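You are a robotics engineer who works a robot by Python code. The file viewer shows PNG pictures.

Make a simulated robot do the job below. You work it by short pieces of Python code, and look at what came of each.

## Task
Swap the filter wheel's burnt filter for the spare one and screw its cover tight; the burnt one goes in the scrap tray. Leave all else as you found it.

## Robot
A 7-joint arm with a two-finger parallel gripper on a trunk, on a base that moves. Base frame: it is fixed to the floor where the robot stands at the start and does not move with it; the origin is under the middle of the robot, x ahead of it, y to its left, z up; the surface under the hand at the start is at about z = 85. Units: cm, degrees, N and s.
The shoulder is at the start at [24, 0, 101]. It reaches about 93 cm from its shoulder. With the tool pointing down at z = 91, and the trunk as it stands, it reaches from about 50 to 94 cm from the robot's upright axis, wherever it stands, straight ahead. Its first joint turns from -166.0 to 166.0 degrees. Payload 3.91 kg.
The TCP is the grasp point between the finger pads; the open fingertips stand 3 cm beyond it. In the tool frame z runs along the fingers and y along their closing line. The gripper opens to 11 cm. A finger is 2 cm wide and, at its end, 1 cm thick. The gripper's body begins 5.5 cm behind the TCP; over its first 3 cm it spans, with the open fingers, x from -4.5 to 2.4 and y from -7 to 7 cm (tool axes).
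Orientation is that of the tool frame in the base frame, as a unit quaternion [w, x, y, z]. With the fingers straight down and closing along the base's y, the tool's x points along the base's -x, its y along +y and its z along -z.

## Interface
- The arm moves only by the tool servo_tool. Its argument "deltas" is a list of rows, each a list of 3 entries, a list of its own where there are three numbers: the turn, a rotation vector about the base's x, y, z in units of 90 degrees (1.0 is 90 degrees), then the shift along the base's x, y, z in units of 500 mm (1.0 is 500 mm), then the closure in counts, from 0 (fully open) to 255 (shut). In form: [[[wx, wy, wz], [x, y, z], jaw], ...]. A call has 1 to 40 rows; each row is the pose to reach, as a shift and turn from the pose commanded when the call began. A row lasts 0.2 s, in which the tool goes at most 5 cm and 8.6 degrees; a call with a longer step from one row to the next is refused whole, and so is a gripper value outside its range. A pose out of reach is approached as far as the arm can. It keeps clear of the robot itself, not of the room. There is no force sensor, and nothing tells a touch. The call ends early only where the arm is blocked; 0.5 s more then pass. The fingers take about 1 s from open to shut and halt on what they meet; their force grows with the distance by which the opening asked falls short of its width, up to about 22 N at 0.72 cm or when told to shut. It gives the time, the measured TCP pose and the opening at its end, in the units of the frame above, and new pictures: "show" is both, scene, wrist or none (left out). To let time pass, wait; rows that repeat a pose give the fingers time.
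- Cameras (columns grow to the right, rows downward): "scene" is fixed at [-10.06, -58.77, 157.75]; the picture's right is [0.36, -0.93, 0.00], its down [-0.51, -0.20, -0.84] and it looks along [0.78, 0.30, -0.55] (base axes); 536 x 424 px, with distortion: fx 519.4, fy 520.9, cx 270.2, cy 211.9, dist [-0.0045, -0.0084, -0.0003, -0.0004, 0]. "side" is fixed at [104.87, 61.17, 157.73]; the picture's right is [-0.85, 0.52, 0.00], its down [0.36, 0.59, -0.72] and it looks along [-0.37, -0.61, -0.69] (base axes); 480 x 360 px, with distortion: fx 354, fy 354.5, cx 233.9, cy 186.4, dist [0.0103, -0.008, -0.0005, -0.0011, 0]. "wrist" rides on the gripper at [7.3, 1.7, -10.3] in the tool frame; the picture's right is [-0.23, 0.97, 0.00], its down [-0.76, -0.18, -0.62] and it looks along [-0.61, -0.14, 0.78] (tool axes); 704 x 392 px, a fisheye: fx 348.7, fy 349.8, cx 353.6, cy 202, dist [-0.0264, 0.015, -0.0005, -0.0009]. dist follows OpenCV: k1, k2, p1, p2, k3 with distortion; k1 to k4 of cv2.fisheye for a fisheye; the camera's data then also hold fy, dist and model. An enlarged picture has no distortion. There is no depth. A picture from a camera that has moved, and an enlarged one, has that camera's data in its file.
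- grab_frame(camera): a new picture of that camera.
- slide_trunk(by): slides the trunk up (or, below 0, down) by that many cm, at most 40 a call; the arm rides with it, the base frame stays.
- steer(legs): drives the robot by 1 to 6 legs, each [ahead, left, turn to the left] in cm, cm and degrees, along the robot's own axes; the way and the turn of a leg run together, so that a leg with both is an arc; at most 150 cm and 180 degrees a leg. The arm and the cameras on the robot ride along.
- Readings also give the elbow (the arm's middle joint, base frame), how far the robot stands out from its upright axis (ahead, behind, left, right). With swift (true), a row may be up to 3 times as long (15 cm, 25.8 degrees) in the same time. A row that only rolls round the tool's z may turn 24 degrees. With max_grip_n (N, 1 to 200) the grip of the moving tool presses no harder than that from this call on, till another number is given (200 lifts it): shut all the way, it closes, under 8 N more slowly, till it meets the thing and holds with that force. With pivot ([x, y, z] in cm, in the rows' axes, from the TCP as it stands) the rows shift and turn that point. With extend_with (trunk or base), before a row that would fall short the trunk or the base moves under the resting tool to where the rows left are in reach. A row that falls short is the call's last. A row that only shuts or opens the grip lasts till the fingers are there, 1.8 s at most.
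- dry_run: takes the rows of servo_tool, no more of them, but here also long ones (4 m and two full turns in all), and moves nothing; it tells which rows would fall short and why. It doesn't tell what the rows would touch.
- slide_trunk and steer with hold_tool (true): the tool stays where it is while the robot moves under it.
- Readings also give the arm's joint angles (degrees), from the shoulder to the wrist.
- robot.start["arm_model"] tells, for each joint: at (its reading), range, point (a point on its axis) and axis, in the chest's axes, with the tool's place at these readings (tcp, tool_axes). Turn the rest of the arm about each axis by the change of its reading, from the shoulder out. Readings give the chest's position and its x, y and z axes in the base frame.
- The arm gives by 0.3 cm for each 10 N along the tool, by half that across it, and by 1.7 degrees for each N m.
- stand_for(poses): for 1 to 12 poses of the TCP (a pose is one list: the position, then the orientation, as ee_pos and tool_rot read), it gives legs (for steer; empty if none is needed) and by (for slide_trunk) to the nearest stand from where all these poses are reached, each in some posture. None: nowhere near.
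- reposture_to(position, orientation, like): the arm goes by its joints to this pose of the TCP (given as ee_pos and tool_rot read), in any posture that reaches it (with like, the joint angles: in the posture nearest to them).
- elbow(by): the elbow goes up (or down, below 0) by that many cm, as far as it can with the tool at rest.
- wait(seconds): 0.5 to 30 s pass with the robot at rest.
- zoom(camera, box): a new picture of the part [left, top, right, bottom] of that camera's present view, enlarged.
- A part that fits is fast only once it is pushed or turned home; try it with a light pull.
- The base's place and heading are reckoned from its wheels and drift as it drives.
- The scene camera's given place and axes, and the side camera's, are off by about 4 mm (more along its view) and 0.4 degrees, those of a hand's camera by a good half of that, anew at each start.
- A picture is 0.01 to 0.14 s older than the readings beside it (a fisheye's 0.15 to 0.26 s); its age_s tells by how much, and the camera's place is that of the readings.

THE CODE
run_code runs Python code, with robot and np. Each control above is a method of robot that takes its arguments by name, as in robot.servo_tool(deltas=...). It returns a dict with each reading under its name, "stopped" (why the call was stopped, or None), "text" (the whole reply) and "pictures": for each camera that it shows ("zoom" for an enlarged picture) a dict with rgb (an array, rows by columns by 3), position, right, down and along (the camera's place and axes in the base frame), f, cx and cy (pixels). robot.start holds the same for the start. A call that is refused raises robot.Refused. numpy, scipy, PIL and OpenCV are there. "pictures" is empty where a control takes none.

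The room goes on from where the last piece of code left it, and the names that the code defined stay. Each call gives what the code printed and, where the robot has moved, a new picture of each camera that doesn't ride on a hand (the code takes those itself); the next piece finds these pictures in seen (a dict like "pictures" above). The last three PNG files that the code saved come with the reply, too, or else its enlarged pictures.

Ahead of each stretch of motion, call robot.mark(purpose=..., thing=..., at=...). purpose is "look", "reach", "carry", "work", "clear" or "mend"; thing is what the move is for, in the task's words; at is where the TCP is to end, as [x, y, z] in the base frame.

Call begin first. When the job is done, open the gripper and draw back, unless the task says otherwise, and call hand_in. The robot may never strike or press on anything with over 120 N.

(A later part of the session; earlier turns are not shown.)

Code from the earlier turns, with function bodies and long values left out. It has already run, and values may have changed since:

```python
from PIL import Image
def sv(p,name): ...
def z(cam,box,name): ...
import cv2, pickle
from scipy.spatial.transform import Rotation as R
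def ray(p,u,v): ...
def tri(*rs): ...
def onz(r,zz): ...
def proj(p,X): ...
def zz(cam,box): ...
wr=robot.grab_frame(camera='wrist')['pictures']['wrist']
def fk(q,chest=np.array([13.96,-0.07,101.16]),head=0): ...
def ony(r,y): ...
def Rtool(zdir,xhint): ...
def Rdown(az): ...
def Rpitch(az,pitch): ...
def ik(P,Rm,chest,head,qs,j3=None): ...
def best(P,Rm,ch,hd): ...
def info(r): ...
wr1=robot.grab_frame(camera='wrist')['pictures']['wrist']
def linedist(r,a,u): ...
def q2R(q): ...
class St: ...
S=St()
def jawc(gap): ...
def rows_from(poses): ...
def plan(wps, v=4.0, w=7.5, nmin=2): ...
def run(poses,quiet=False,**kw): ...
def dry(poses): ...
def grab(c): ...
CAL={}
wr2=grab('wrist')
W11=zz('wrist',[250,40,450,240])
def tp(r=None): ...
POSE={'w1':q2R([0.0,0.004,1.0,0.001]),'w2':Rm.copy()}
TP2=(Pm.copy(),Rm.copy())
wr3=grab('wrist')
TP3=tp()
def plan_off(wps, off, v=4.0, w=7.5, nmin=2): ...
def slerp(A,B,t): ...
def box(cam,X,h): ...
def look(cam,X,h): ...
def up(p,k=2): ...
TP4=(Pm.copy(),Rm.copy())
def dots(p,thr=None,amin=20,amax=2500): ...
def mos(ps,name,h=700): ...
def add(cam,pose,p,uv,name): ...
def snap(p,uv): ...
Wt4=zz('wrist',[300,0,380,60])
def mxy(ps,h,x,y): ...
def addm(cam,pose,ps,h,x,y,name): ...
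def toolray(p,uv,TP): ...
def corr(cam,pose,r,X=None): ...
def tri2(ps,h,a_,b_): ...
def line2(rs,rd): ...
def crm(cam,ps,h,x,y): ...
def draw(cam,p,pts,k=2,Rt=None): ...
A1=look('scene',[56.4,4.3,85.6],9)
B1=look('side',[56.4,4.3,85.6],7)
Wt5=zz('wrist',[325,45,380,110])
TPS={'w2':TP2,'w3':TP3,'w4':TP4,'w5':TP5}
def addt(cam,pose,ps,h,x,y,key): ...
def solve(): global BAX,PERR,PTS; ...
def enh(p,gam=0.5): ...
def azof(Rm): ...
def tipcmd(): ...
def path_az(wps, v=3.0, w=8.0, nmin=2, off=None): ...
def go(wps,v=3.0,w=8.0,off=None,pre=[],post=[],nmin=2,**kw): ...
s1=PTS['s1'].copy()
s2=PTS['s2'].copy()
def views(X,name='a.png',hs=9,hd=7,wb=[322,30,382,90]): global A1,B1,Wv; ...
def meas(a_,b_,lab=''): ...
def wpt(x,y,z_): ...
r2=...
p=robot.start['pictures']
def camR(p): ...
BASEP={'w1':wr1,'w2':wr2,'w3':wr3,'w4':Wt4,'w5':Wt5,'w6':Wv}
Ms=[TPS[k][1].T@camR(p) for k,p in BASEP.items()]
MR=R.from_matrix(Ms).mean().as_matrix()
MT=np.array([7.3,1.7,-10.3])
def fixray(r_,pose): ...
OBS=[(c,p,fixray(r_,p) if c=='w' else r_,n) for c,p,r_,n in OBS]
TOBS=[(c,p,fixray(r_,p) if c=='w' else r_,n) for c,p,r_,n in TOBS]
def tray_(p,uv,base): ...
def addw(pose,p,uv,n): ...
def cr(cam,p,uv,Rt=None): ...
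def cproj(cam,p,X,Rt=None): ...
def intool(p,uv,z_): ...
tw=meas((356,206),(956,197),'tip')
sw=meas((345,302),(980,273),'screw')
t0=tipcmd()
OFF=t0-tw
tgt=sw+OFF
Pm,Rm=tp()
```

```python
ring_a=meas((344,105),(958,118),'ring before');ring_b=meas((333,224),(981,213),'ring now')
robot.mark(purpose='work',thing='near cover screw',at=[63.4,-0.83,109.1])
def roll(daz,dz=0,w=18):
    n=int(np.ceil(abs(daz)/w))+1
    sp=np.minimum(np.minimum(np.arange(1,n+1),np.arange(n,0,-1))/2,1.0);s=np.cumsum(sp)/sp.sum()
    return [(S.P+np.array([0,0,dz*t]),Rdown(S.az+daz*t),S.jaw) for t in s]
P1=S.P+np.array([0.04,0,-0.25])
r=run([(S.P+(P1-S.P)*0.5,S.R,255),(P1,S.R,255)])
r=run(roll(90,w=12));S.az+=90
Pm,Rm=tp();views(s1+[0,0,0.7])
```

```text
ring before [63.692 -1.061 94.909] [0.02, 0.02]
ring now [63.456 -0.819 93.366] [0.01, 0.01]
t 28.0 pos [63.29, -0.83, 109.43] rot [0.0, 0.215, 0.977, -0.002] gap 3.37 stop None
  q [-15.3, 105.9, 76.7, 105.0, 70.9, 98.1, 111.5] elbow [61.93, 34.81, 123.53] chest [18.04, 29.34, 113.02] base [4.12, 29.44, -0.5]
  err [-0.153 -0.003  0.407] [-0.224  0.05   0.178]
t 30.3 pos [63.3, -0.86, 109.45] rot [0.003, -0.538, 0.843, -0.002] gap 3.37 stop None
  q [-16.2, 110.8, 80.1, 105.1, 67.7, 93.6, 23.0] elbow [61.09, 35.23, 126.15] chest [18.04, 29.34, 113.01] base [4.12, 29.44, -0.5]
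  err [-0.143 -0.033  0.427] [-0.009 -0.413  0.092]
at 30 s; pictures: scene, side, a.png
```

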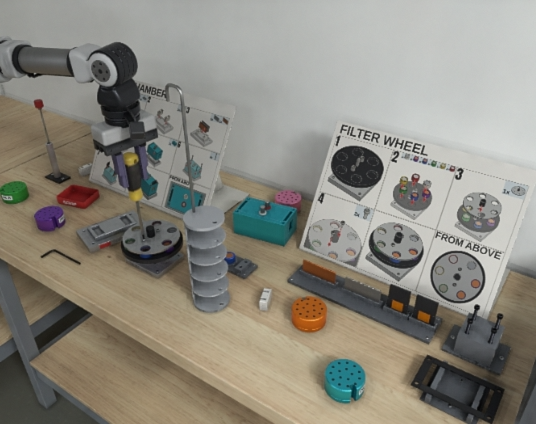

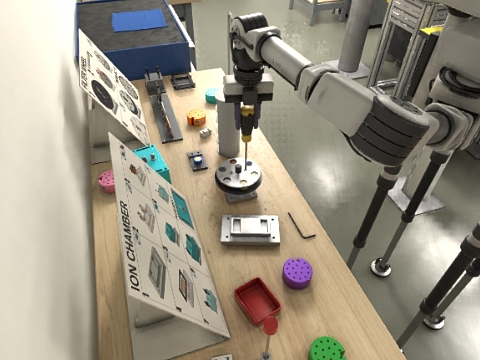

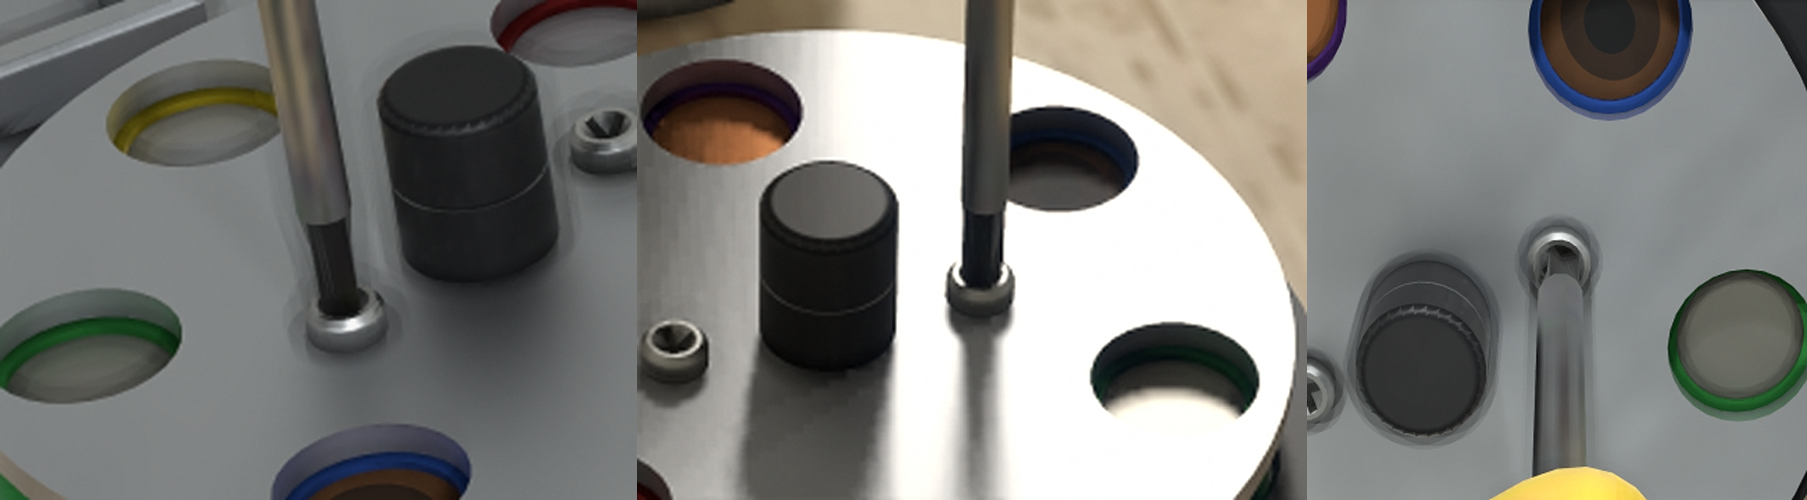

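```python
A0,B0=A1,B1
r=run(roll(135,w=20));S.az+=135
Pm,Rm=tp();views(s1+[0,0,0.7])
Wz=zz('wrist',[342,48,362,68]);Image.fromarray(enh(Wz,0.7)).save('b.png')
```

```text
t 32.2 pos [63.33, -0.84, 109.48] rot [-0.004, 0.985, 0.173, 0.001] gap 3.37 stop None
  q [-15.9, 110.7, 80.4, 104.8, 67.5, 94.0, -111.7] elbow [60.98, 34.98, 126.32] chest [17.89, 29.25, 113.31] base [4.12, 29.44, -0.5]
  err [-0.113 -0.013  0.457] [ 0.471 -0.033 -0.077]
at 32 s; pictures: scene, side, a.png, b.png
```

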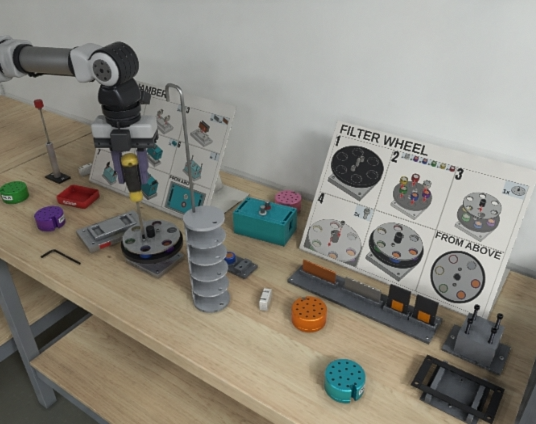

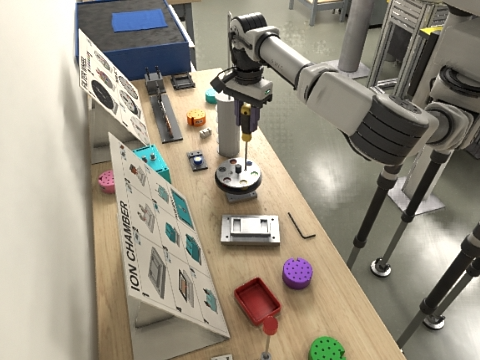

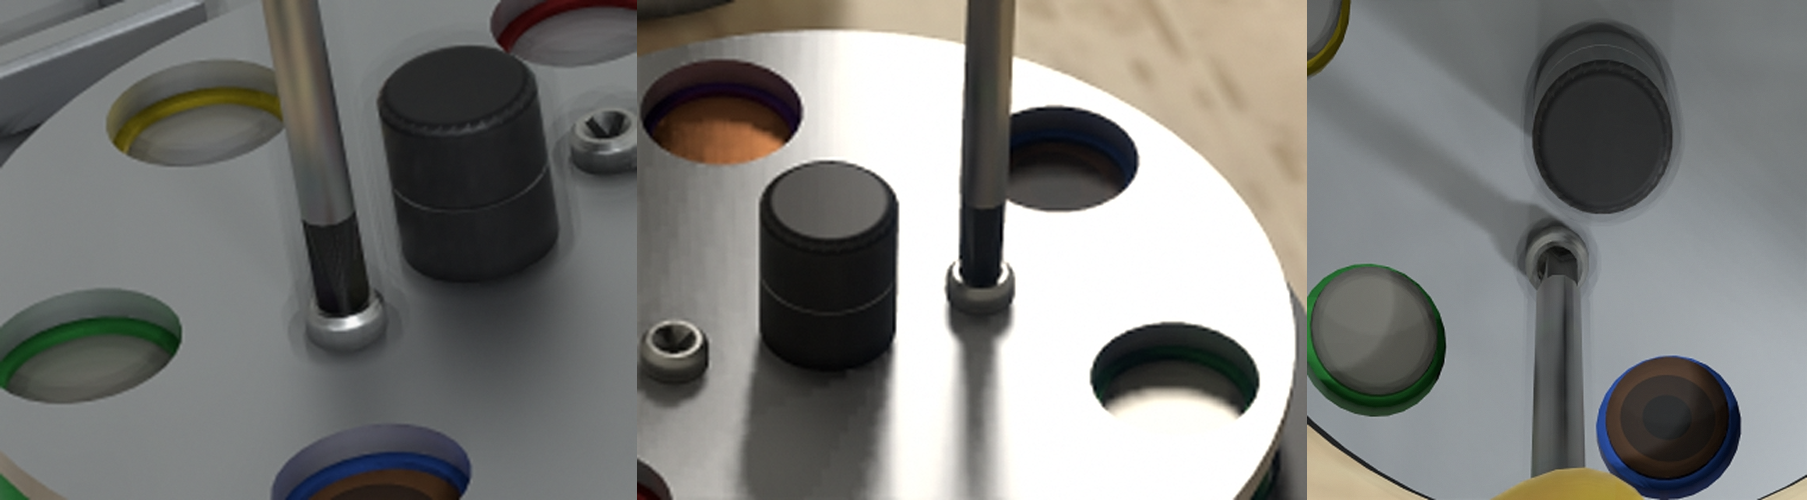

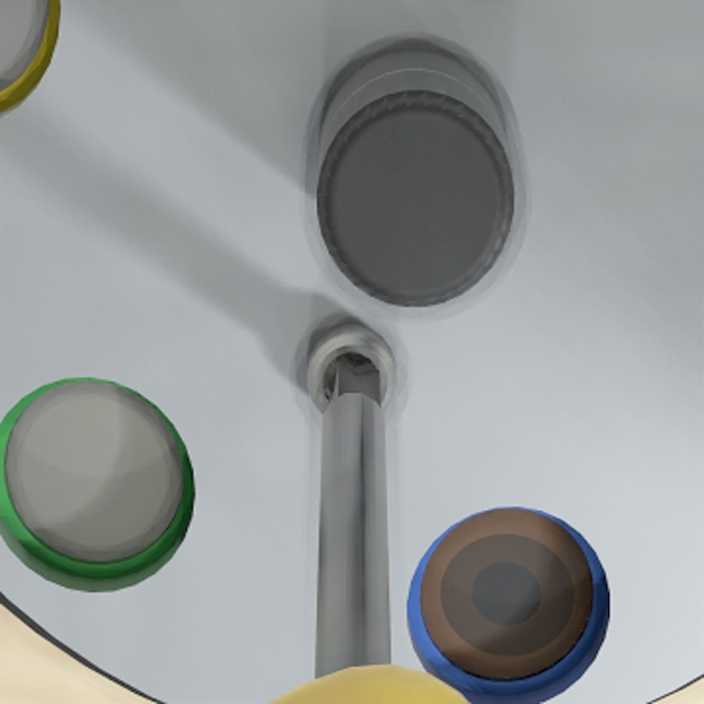

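```python
r=run(roll(50,w=20));S.az+=50
Pseat=S.P.copy()
r=run([(S.P+[0,0,0.4],S.R,255),(S.P+[0,0,1.1],S.R,255)])
Pm,Rm=tp();views(s1+[0,0,0.7])
Wz=zz('wrist',[342,48,362,68]);Image.fromarray(enh(Wz,0.7)).save('b.png')
```

```text
t 33.4 pos [63.27, -0.81, 109.48] rot [0.0, 0.819, 0.574, 0.001] gap 3.37 stop None
  q [-16.7, 114.0, 82.3, 104.9, 64.8, 90.9, -160.5] elbow [60.42, 35.24, 128.0] chest [18.07, 29.49, 112.92] base [4.12, 29.44, -0.5]
  err [-0.173  0.017  0.457] [ 0.066 -0.094  0.05 ]
t 34.3 pos [63.3, -0.93, 110.23] rot [-0.001, 0.819, 0.574, 0.0] gap 3.37 stop None
  q [-16.6, 114.6, 81.8, 104.2, 64.2, 91.5, -160.2] elbow [60.34, 35.0, 128.29] chest [18.11, 29.46, 112.91] base [4.12, 29.44, -0.5]
  err [-0.143 -0.103  0.107] [0.094 0.066 0.05 ]
at 34 s; pictures: scene, side, a.png, b.png
```

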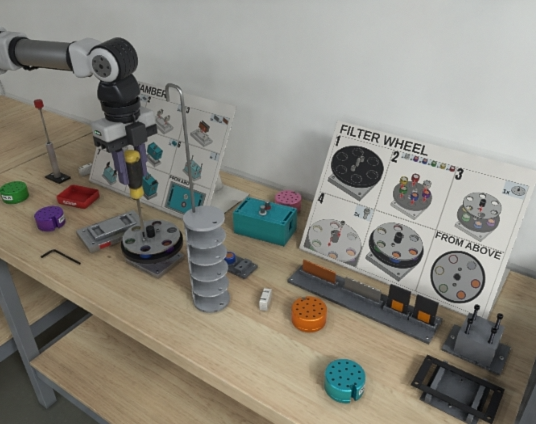

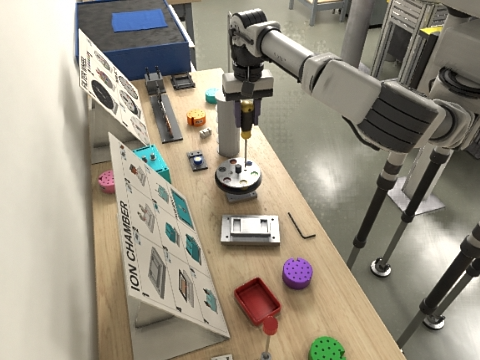

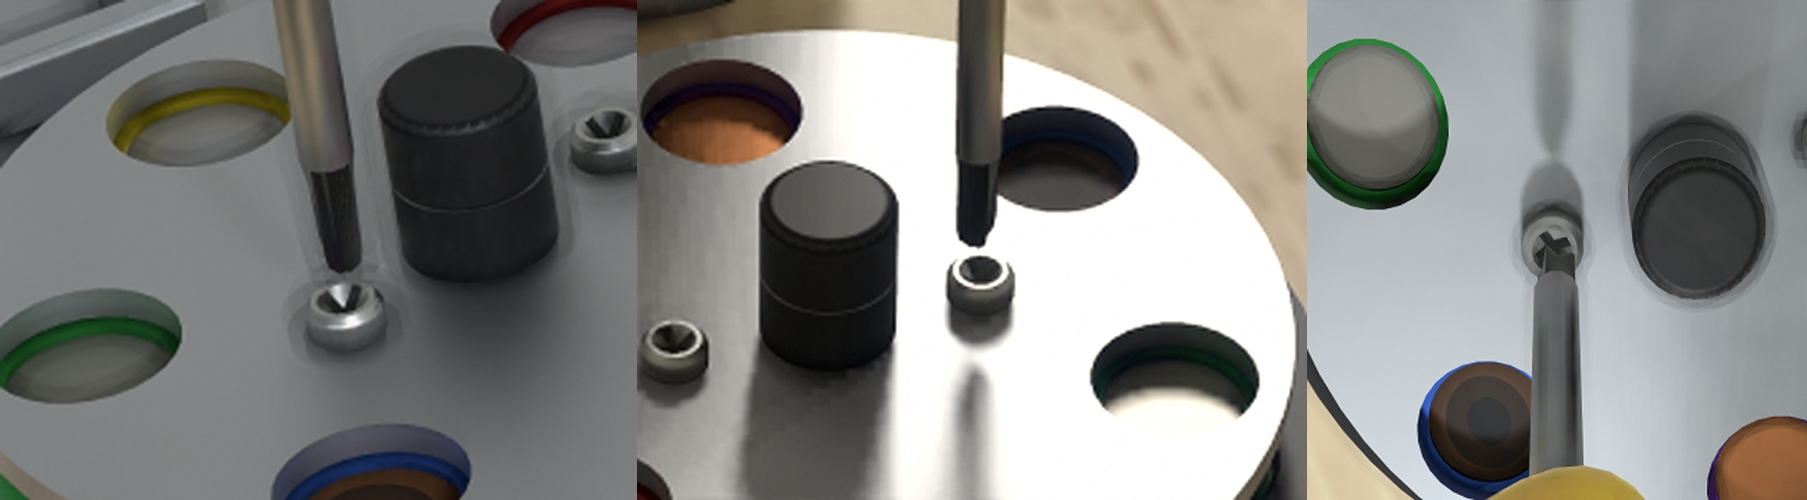

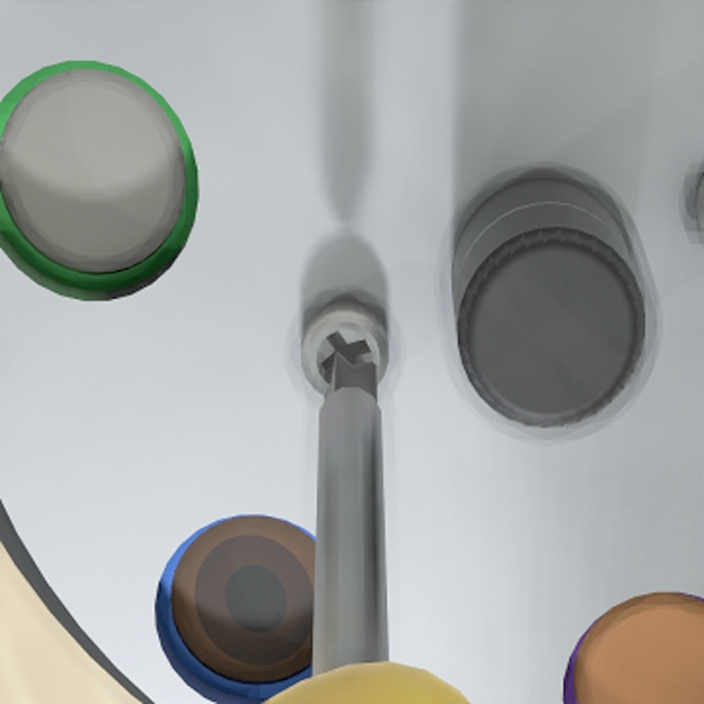

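```python
tw=meas((343,270),(976,244),'tip');sw=meas((345,298),(980,269),'screw')
r=run(roll(-270,w=23.5));S.az-=270
Pm,Rm=tp();views(s1+[0,0,0.7])
```

```text
tip [63.445 -0.889 92.764] [0.01, 0.01]
screw [63.425 -0.842 92.363] [0.0, 0.0]
t 37.3 pos [63.29, -0.79, 110.25] rot [-0.002, 0.176, 0.984, -0.001] gap 3.37 stop None
  q [-14.4, 103.9, 74.0, 104.3, 72.1, 101.4, 106.1] elbow [62.53, 34.26, 122.68] chest [18.11, 29.47, 112.91] base [4.12, 29.44, -0.5]
  err [-0.153  0.037  0.127] [-0.073  0.246 -0.282]
at 37 s; pictures: scene, side, a.png
```

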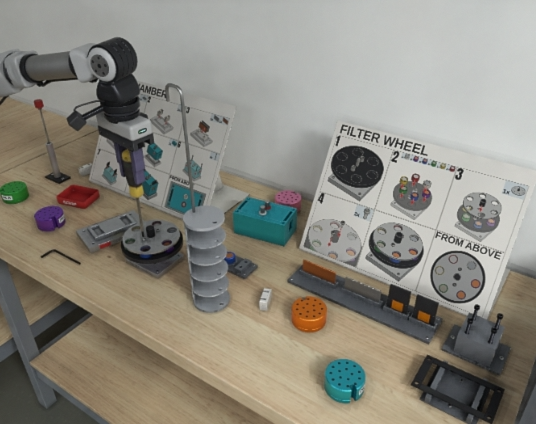

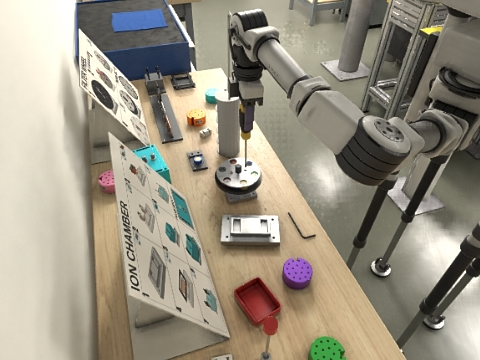

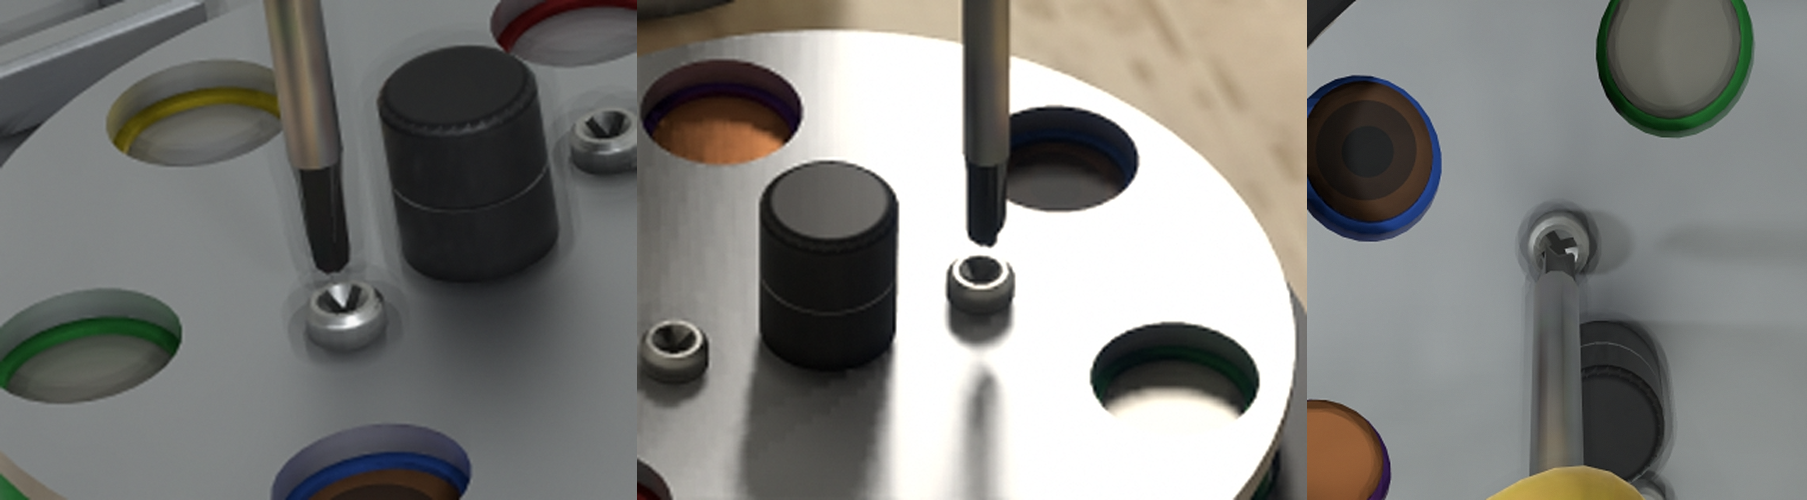

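```python
tw=meas((332,270),(985,244),'tip')
seat=Pseat+np.array([0.08,-0.03,0.1])
def stroke(seat,fwd,back=None,lift=1.05,w=23.5):
    # lift and wind back (if asked), seat the tip, turn
    pl=[];P0,a0=S.P.copy(),S.az
    def rl(P,a,d):
        n=int(np.ceil(abs(d)/w))+1
        sp=np.minimum(np.minimum(np.arange(1,n+1),np.arange(n,0,-1))/2,1.0);s=np.cumsum(sp)/sp.sum()
        return [(P,Rdown(a+d*t),255) for t in s]
    a=a0;top=seat+[0,0,lift]
    if back is not None:
        pl+=[(P0+[0,0,0.55],Rdown(a),255),(top,Rdown(a),255)]+rl(top,a,back);a+=back
    pl+=[(seat+[0,0,0.55],Rdown(a),255),(seat+[0,0,0.15],Rdown(a),255),(seat,Rdown(a),255)]+rl(seat,a,fwd);a+=fwd
    r=run(pl,quiet=True);S.az=a
    print('t',r['time_s'],'z',r['ee_pos'],'err',np.array(r['ee_pos'])-S.P,'j7',r['joint angles'][6],'rot',np.degrees(R.from_matrix(q2R(r['tool_rot'])@S.R.T).as_rotvec()),r['stopped'])
    return r
r=stroke(seat,250)
views(s1+[0,0,0.7],'b.png')
seat=seat+[0,0,0.06]
r=stroke(seat,270,-270)
views(s1+[0,0,0.7],'c.png')
```

```text
tip [63.365 -0.799 92.795] [0.01, 0.01]
t 40.8 z [63.41, -0.86, 109.57] err [-0.113 -0.003  0.447] j7 -141.8 rot [ 0.408 -0.062 -0.098] None
t 47.4 z [63.54, -0.8, 109.66] err [0.017 0.057 0.477] j7 -140.4 rot [0.36  0.041 0.055] None
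at 47 s; pictures: scene, side, b.png, c.png
```

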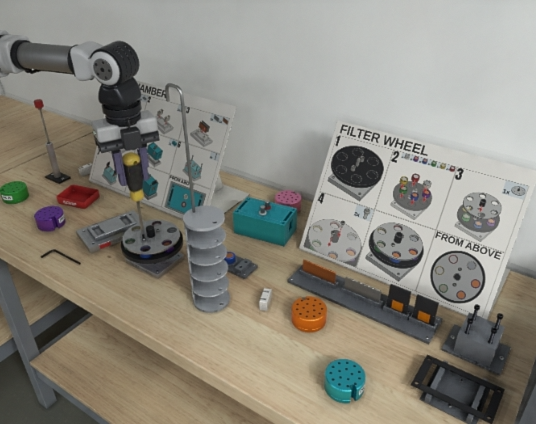

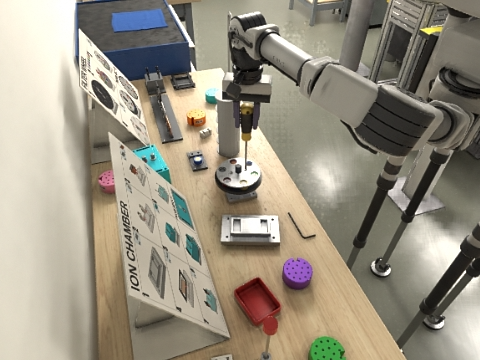

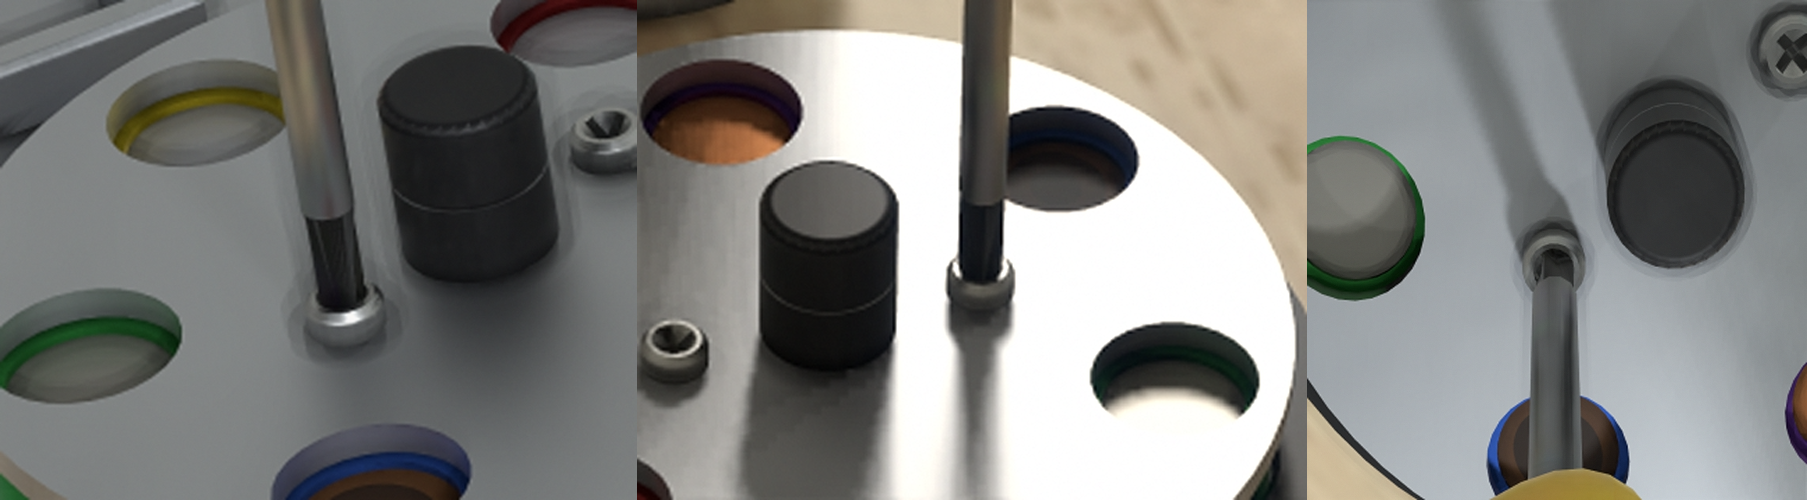

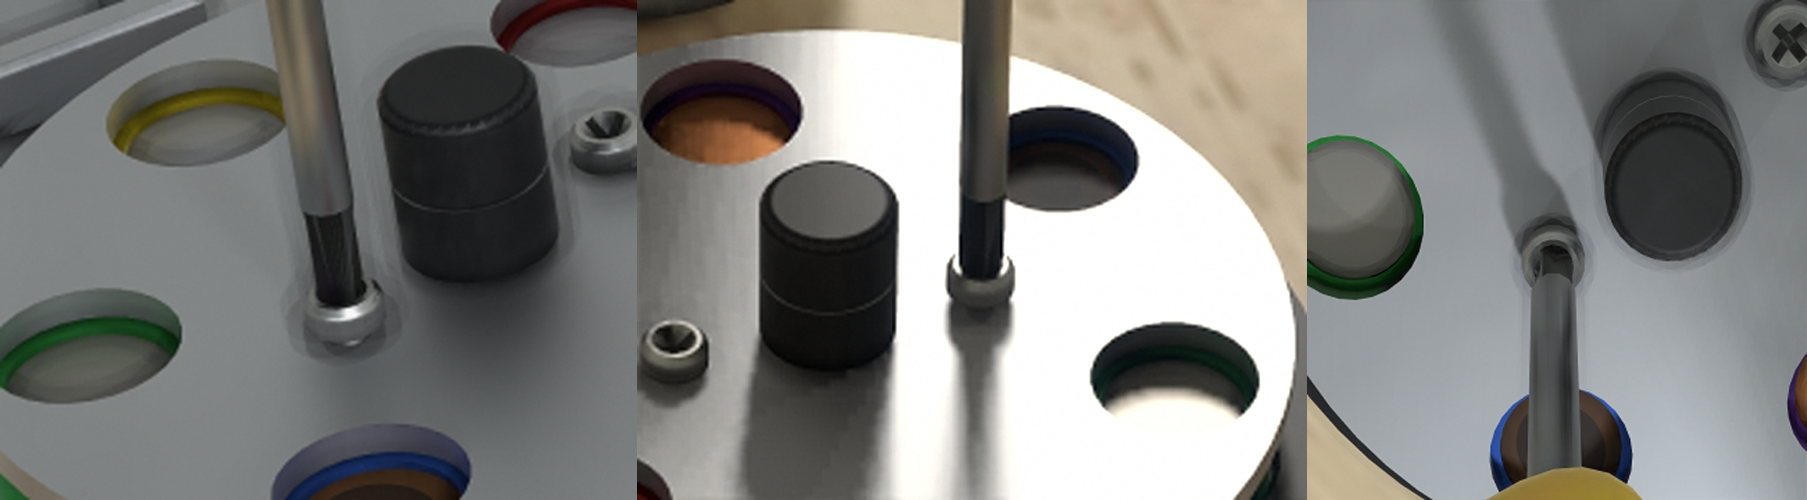

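```python
def shift(ref,new,c,hw,hh):
    g0=cv2.cvtColor(ref['rgb'],cv2.COLOR_RGB2GRAY).astype(np.float32);g1=cv2.cvtColor(new['rgb'],cv2.COLOR_RGB2GRAY).astype(np.float32)
    x,y=int(c[0]),int(c[1]);t=g0[y-hh[0]:y+hh[1],x-hw:x+hw];m=14
    res=cv2.matchTemplate(g1[y-hh[0]-m:y+hh[1]+m,x-hw-m:x+hw+m],t,cv2.TM_CCOEFF_NORMED)
    j,i=np.unravel_index(res.argmax(),res.shape)
    def sub(a,b,c_): return 0.5*(a-c_)/(a-2*b+c_)
    dj=sub(res[j-1,i],res[j,i],res[j+1,i]) if 0<j<2*m else 0;di=sub(res[j,i-1],res[j,i],res[j,i+1]) if 0<i<2*m else 0
    return np.array([i-m+di,j-m+dj]),res.max()
def rise(cam,ref,new,X):
    c=cproj(cam,ref,X);v=cproj(cam,ref,X+[0,0,1])-c
    d,q_=shift(ref,new,c,int(np.linalg.norm(v)*0.5),(int(np.linalg.norm(v)*0.35),int(np.linalg.norm(v)*0.6)))
    return d@v/(v@v),q_
def strokes(n,ctr,head,sign=1,step=0.062):
    global seat
    for k in range(n):
        A0,B0=A1,B1
        seat=seat+[0,0,step*sign]
        r=stroke(seat,270*sign,-270*sign)
        views(ctr,'c.png')
        a_=rise('s',A0,A1,head);b_=rise('d',B0,B1,head);d=(a_[0]+b_[0])/2;head=head+[0,0,d]
        print('   rise',round(a_[0],3),round(b_[0],3),'q',round(float(a_[1]),2),round(float(b_[1]),2),'head',round(head[2],3))
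        if r['stopped'] or d*sign<0.042 or d*sign>0.085: break
    return head
head1=np.array([63.425,-0.84,92.48])
head1=strokes(3,s1+[0,0,0.7],head1)
```

```text
t 53.9 z [63.44, -0.9, 109.61] err [-0.083 -0.043  0.365] j7 -140.6 rot [ 0.367  0.298 -0.202] None
   rise 0.06 0.06 q 0.99 0.99 head 92.54
t 60.5 z [63.48, -1.04, 109.7] err [-0.043 -0.183  0.393] j7 -140.9 rot [ 0.616  0.034 -0.202] None
   rise 0.061 0.057 q 0.99 1.0 head 92.599
t 67.3 z [63.52, -1.0, 109.73] err [-0.003 -0.143  0.361] j7 -140.8 rot [ 0.208  0.097 -0.098] None
   rise 0.015 0.048 q 0.99 0.98 head 92.63
at 67 s; pictures: scene, side, c.png
```

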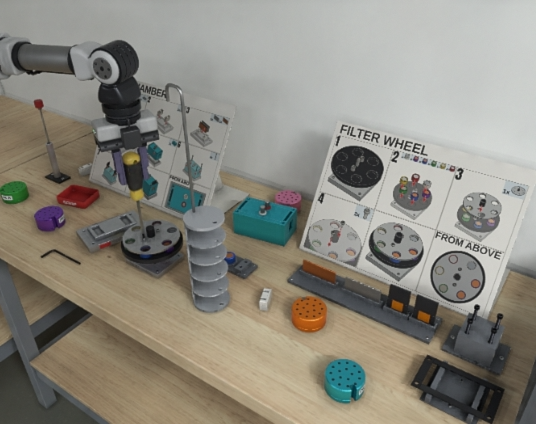

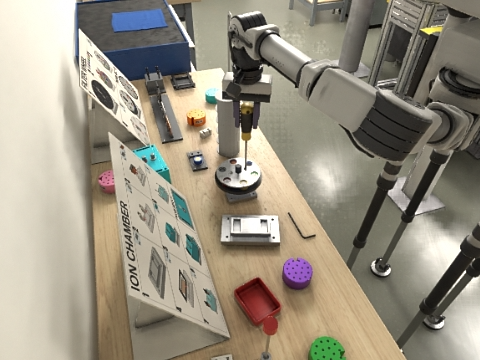

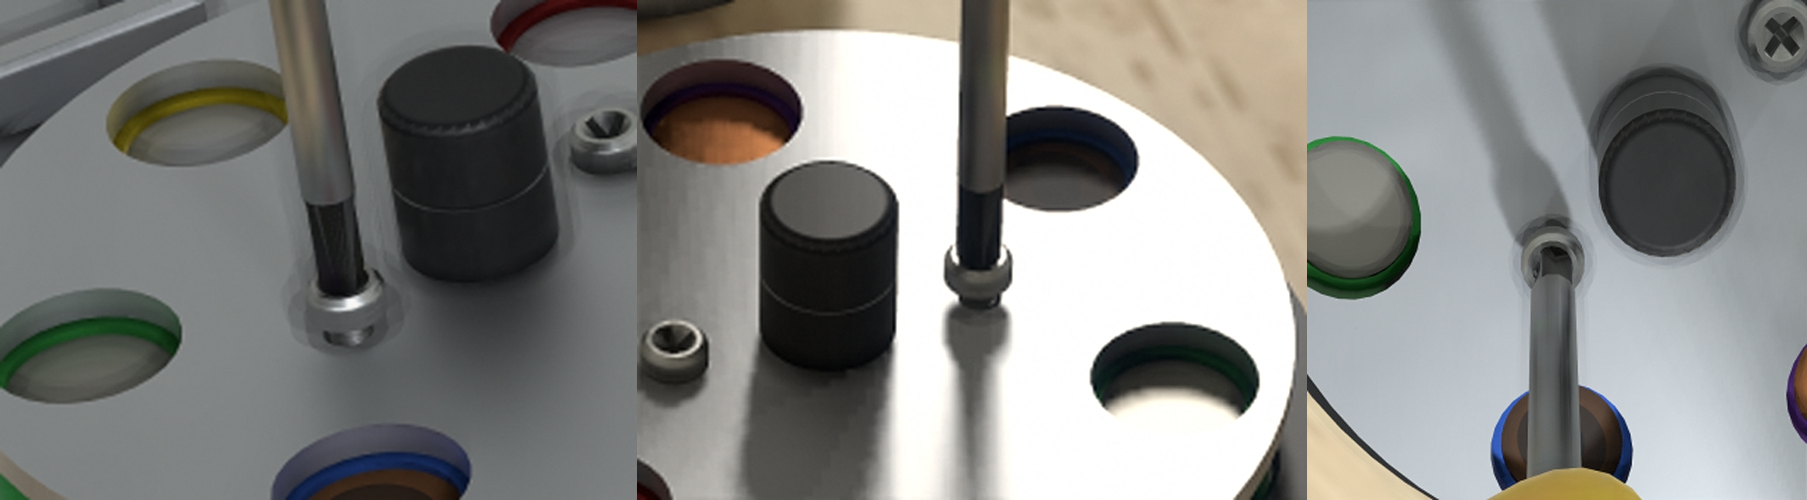

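```python
robot.mark(purpose='clear',thing='near cover screw',at=[63.5,-0.86,111.6])
P0=S.P.copy()
r=run([(P0+[0,0,d],S.R,255) for d in (0.2,0.5,0.9,1.4,1.9,2.2)])
views(s1+[0,0,1.2],hs=11,hd=9)
```

```text
t 68.7 pos [63.44, -0.9, 111.54] rot [0.001, 0.906, 0.423, 0.002] gap 3.34 stop None
  q [-16.2, 112.7, 78.8, 103.2, 65.4, 94.8, -140.7] elbow [60.71, 35.25, 127.38] chest [18.09, 29.26, 112.92] base [4.12, 29.44, -0.5]
  err [-0.083 -0.043 -0.029] [-0.007 -0.256  0.055]
at 69 s; pictures: scene, side, a.png
```

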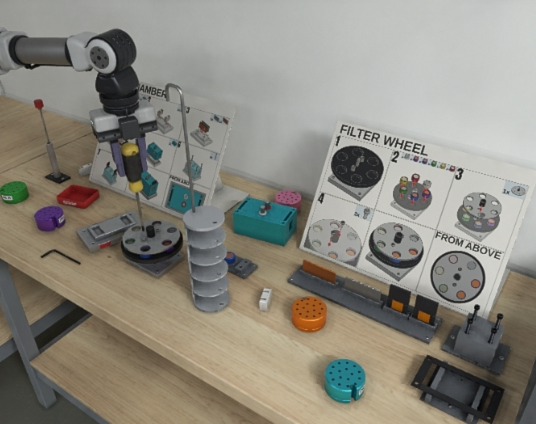

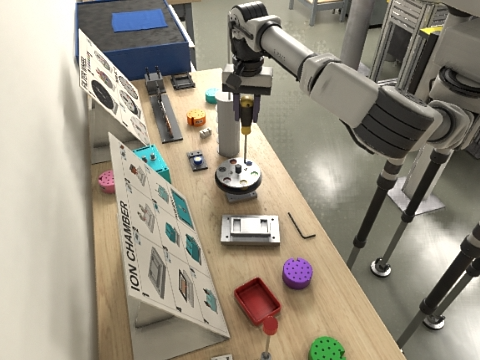

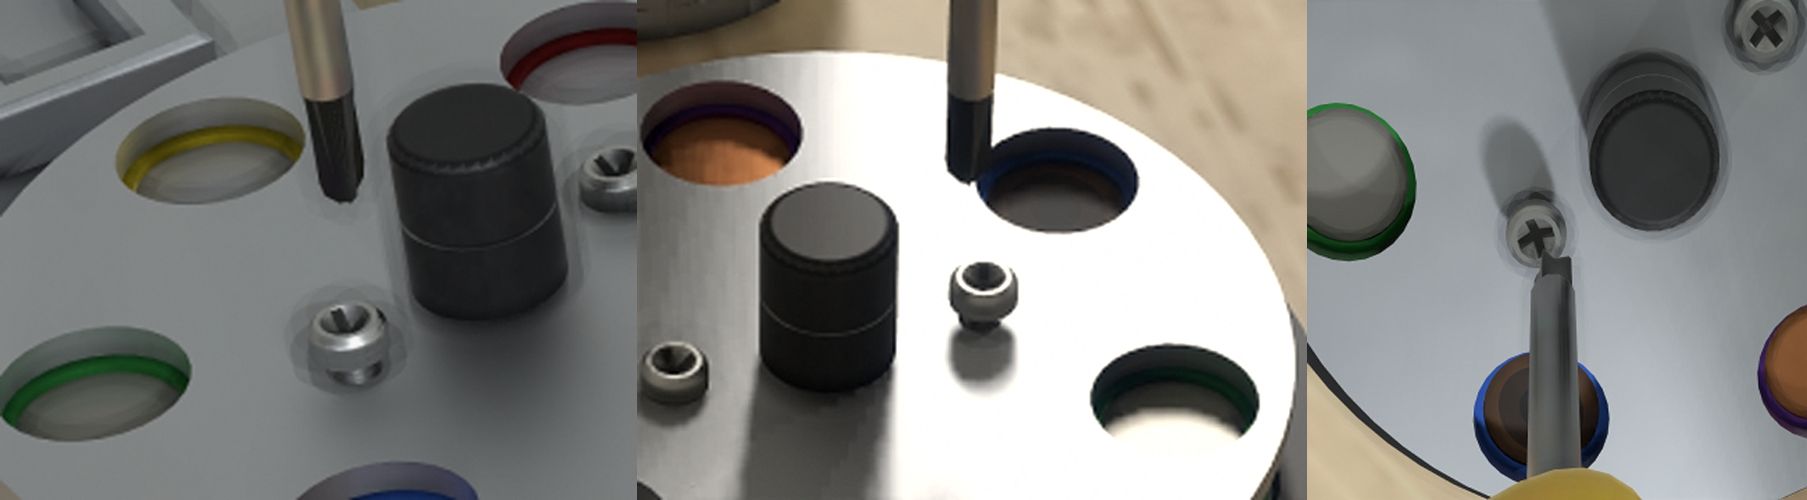

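```python
tw=meas((344,201),(966,182),'tip');print('tool',tp()[1].T@(tw-tp()[0]));meas((346,320),(984,276),'loose screw')
c=cproj('w',Wv,s2);print(c)
wbase=grab('wrist')
def wbox(X,h=20):
    P_,R_=tp();v=R_.T@(np.array(X)-P_)-MT-BAX[:3];v=MR.T@R.from_rotvec(-BAX[3:6]).apply(v)
    K=np.array([[348.7,0,353.6],[0,349.8,202],[0,0,1]]);c=cv2.fisheye.projectPoints(v.reshape(1,1,3),np.zeros(3),np.zeros(3),K,np.array([-0.0264,0.015,-0.0005,-0.0009]))[0].ravel()
    c=np.clip(c,[h,h],[704-h,392-h]);return [int(c[0]-h),int(c[1]-h),int(c[0]+h),int(c[1]+h)]
def cr(cam,p,uv,Rt=None):
    if cam!='w': return corr(cam,None,ray(p,*uv))
    P_,R_=tp();return corr('w',R_,(P_+R_@MT,R_@MR@camR(p.get('base',p)).T@ray(p,*uv)[1]))
def cproj(cam,p,X,Rt=None):
    if cam=='w':
        P_,R_=p.get('TP',tp());v=R_.T@(np.array(X)-P_)-MT-BAX[:3];v=camR(p).T@camR(p.get('base',p))@MR.T@R.from_rotvec(-BAX[3:6]).apply(v)
        return np.array([p['cx']+p['f']*v[0]/v[2],p['cy']+p['f']*v[1]/v[2]])
    k=6 if cam=='s' else 12;o=np.array(p['position'])+BAX[k:k+3];Q=R.from_rotvec(BAX[k+3:k+6]).as_matrix()
    return proj(p,np.array(p['position'])+Q.T@(np.array(X)-o))
def wlook(X,h=25):
    p=zz('wrist',wbox(X,h));b=grab('wrist');p['base']={k:b[k] for k in('right','down','along')};p['TP']=tp();return p
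def rect(cam,p,X,half=0.7,n=500):
    # top view of the plane z=X[2] round X: x to the right, y up
    src=np.float32([cproj(cam,p,np.array(X)+[a,b,0]) for a,b in[(-half,half),(half,half),(half,-half),(-half,-half)]])
    H=cv2.getPerspectiveTransform(src,np.float32([[0,0],[n,0],[n,n],[0,n]]))
    return cv2.warpPerspective(p['rgb'],H,(n,n),flags=cv2.INTER_CUBIC)
Ws2=wlook(s2);Image.fromarray(rect('w',Ws2,s2)).save('a.png')
```

```text
tip [63.567 -0.957 94.193] [0.03, 0.03]
tool [-0.011  0.073 17.348]
loose screw [63.379 -0.813 92.614] [0.0, 0.0]
[666.73   28.092]
at 69 s; pictures: a.png
```

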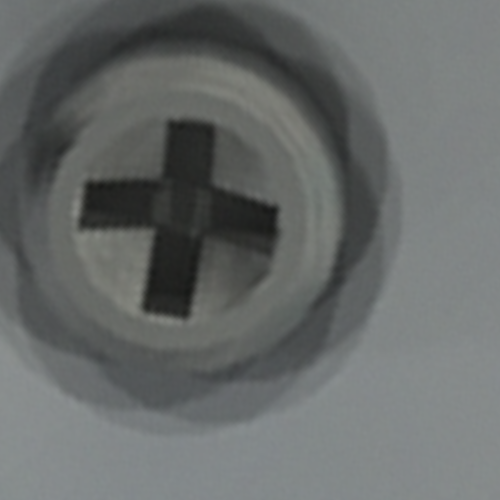

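```python
tip_t=np.array([-0.05,0.06,17.36])
robot.mark(purpose='reach',thing='far cover screw (with the screwdriver)',at=[67.55,-1.85,110.4])
# the commanded place that seated well on the near screw, moved by the distance between the screws
d21=np.array([67.509,-1.838,0])-np.array([63.432,-0.845,0])
seat2=np.array([seat[0],seat[1],Pseat[2]+0.04])+d21;print(seat,seat2)
P0=S.P.copy();a0=S.az
pl,a=path_az([(P0+[0.6,-0.15,0.55],a0-10,255),(seat2+[-0.6,0.15,P0[2]-seat2[2]+0.55],a0-40,255),(seat2+[0,0,1.2],a0-56,255)],v=1.2,w=8,off=[0,0,0])
P1=pl[-1][0];d=-202-a;n=int(np.ceil(abs(d)/23.5))+1
sp=np.minimum(np.minimum(np.arange(1,n+1),np.arange(n,0,-1))/2,1.0)
pl+=[(P1,Rdown(a+d*t),255) for t in np.cumsum(sp)/sp.sum()]
r=run(pl);S.az=-202
views(s2+[0,0,0.7])
```

```text
[ 63.523  -0.857 109.369] [ 67.6    -1.85  109.063]
t 72.8 pos [67.59, -1.98, 110.45] rot [0.0, 0.192, 0.981, -0.001] gap 3.34 stop None
  q [-12.1, 103.6, 75.6, 96.0, 74.6, 102.3, 114.3] elbow [62.59, 33.27, 122.07] chest [17.94, 29.34, 112.9] base [4.12, 29.44, -0.5]
  err [-0.01  -0.13   0.187] [-0.113  0.022 -0.148]
at 73 s; pictures: scene, side, a.png
```

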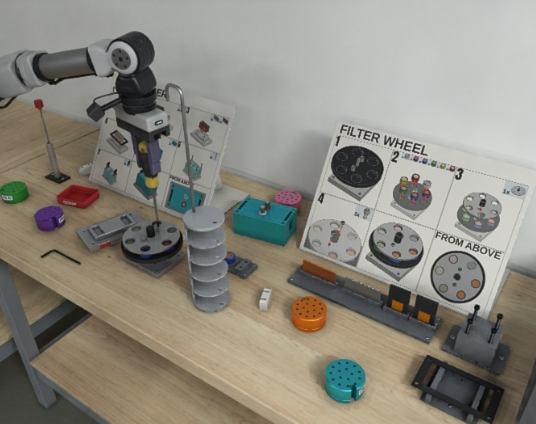

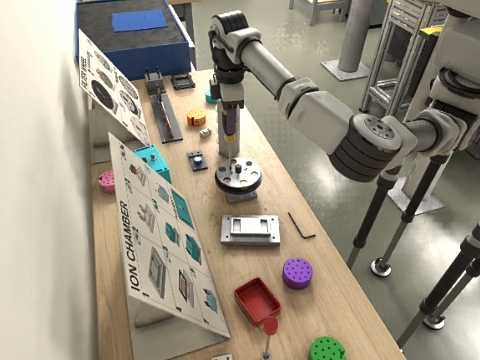

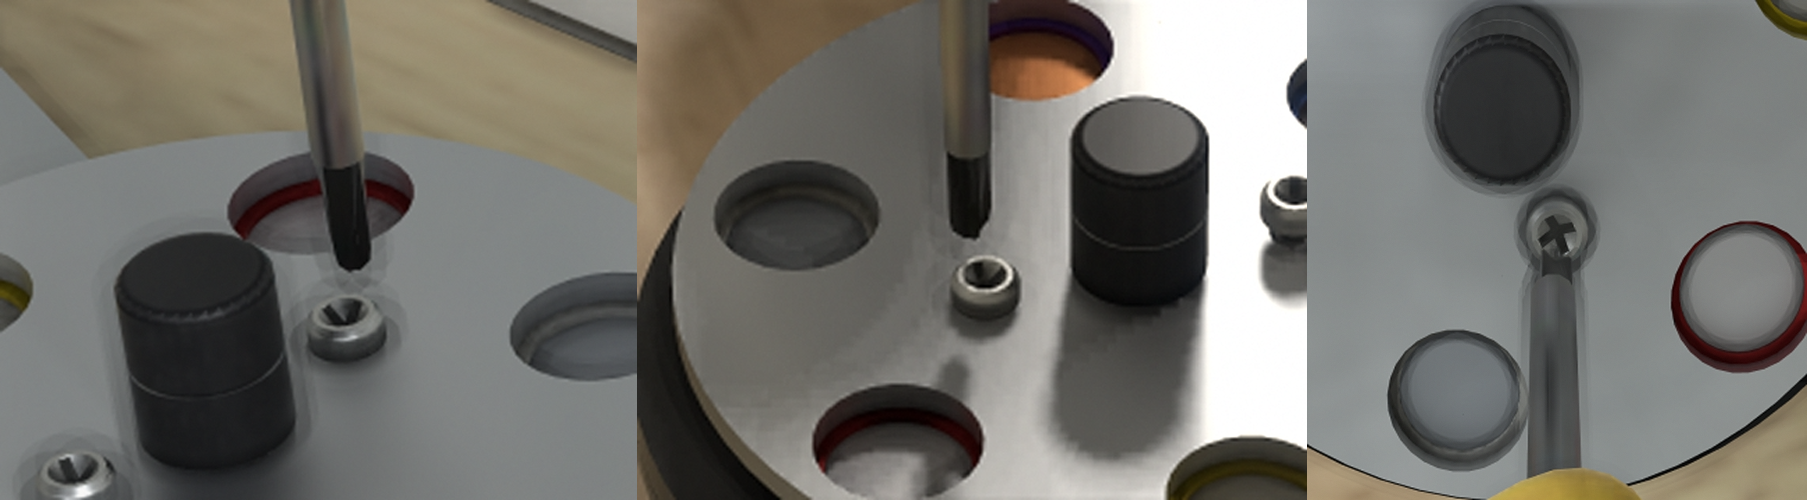

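```python
tw=meas((354,268),(968,235),'tip');sw=meas((344,311),(985,273),'screw');d=sw-tw;print(d)
seat=seat2+[d[0]*0.85,d[1]*0.85,0];print(seat)
robot.mark(purpose='work',thing='far cover screw',at=list(map(float,seat)))
r=stroke(seat,250)
views(s2+[0,0,0.7])
```

```text
tip [67.626 -1.975 92.91 ] [0.03, 0.03]
screw [67.5   -1.809 92.329] [0.0, 0.0]
[-0.126  0.166 -0.581]
[ 67.494  -1.709 109.063]
t 76.1 z [67.43, -1.78, 109.4] err [-0.064 -0.071  0.337] j7 -133.1 rot [ 0.047 -0.105 -0.098] None
at 76 s; pictures: scene, side, a.png
```

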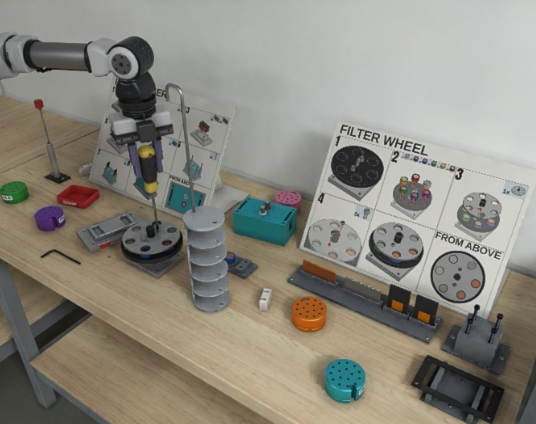

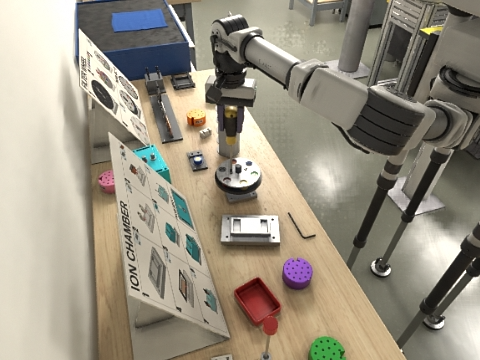

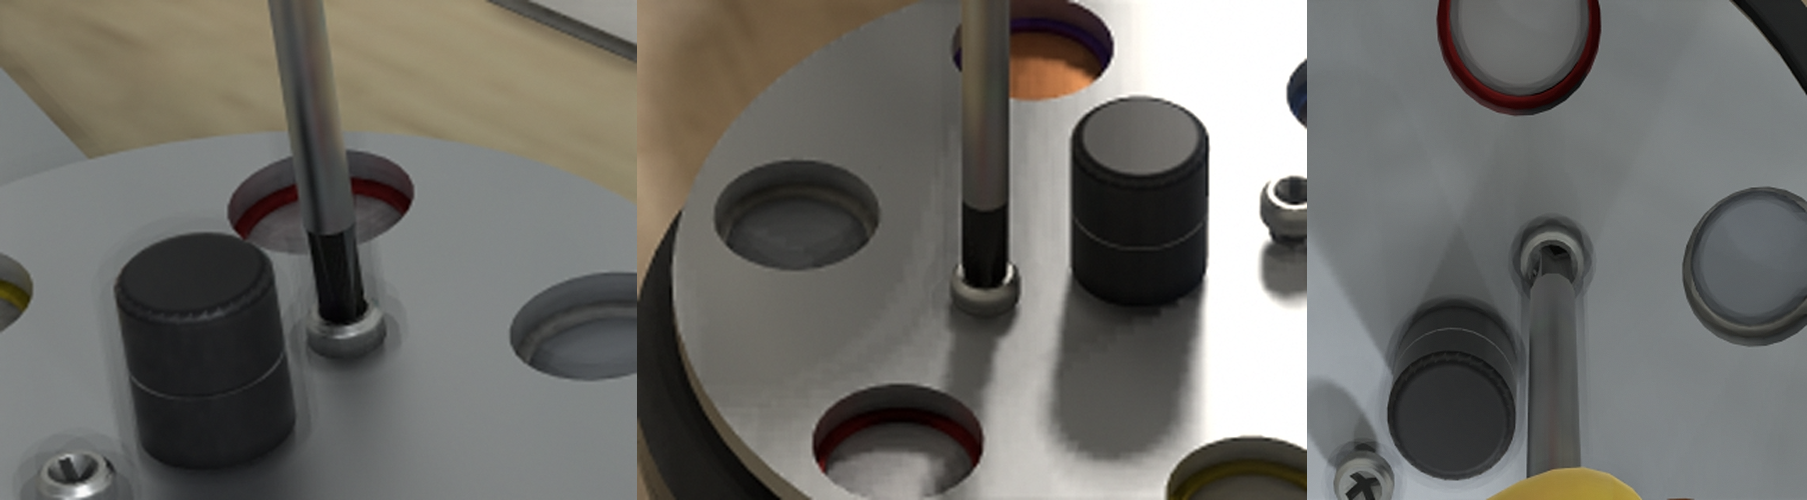

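```python
head2=np.array([67.5,-1.81,92.385])
head2=strokes(4,s2+[0,0,0.7],head2)
```

```text
t 82.7 z [67.46, -1.68, 109.57] err [-0.034  0.029  0.445] j7 -133.3 rot [-0.116 -0.303  0.158] None
   rise 0.059 0.056 q 0.99 0.99 head 92.443
t 89.4 z [67.35, -1.74, 109.58] err [-0.144 -0.031  0.393] j7 -133.4 rot [-0.267 -0.244  0.262] None
   rise 0.06 0.061 q 0.99 0.98 head 92.504
t 95.9 z [67.44, -1.79, 109.64] err [-0.054 -0.081  0.391] j7 -132.8 rot [-0.105 -0.047 -0.354] None
   rise 0.057 0.056 q 0.99 0.99 head 92.56
t 102.5 z [67.42, -1.63, 109.74] err [-0.074  0.079  0.429] j7 -133.3 rot [-0.43  -0.442  0.006] None
   rise 0.062 0.059 q 0.99 0.99 head 92.621
at 102 s; pictures: scene, side, c.png
```

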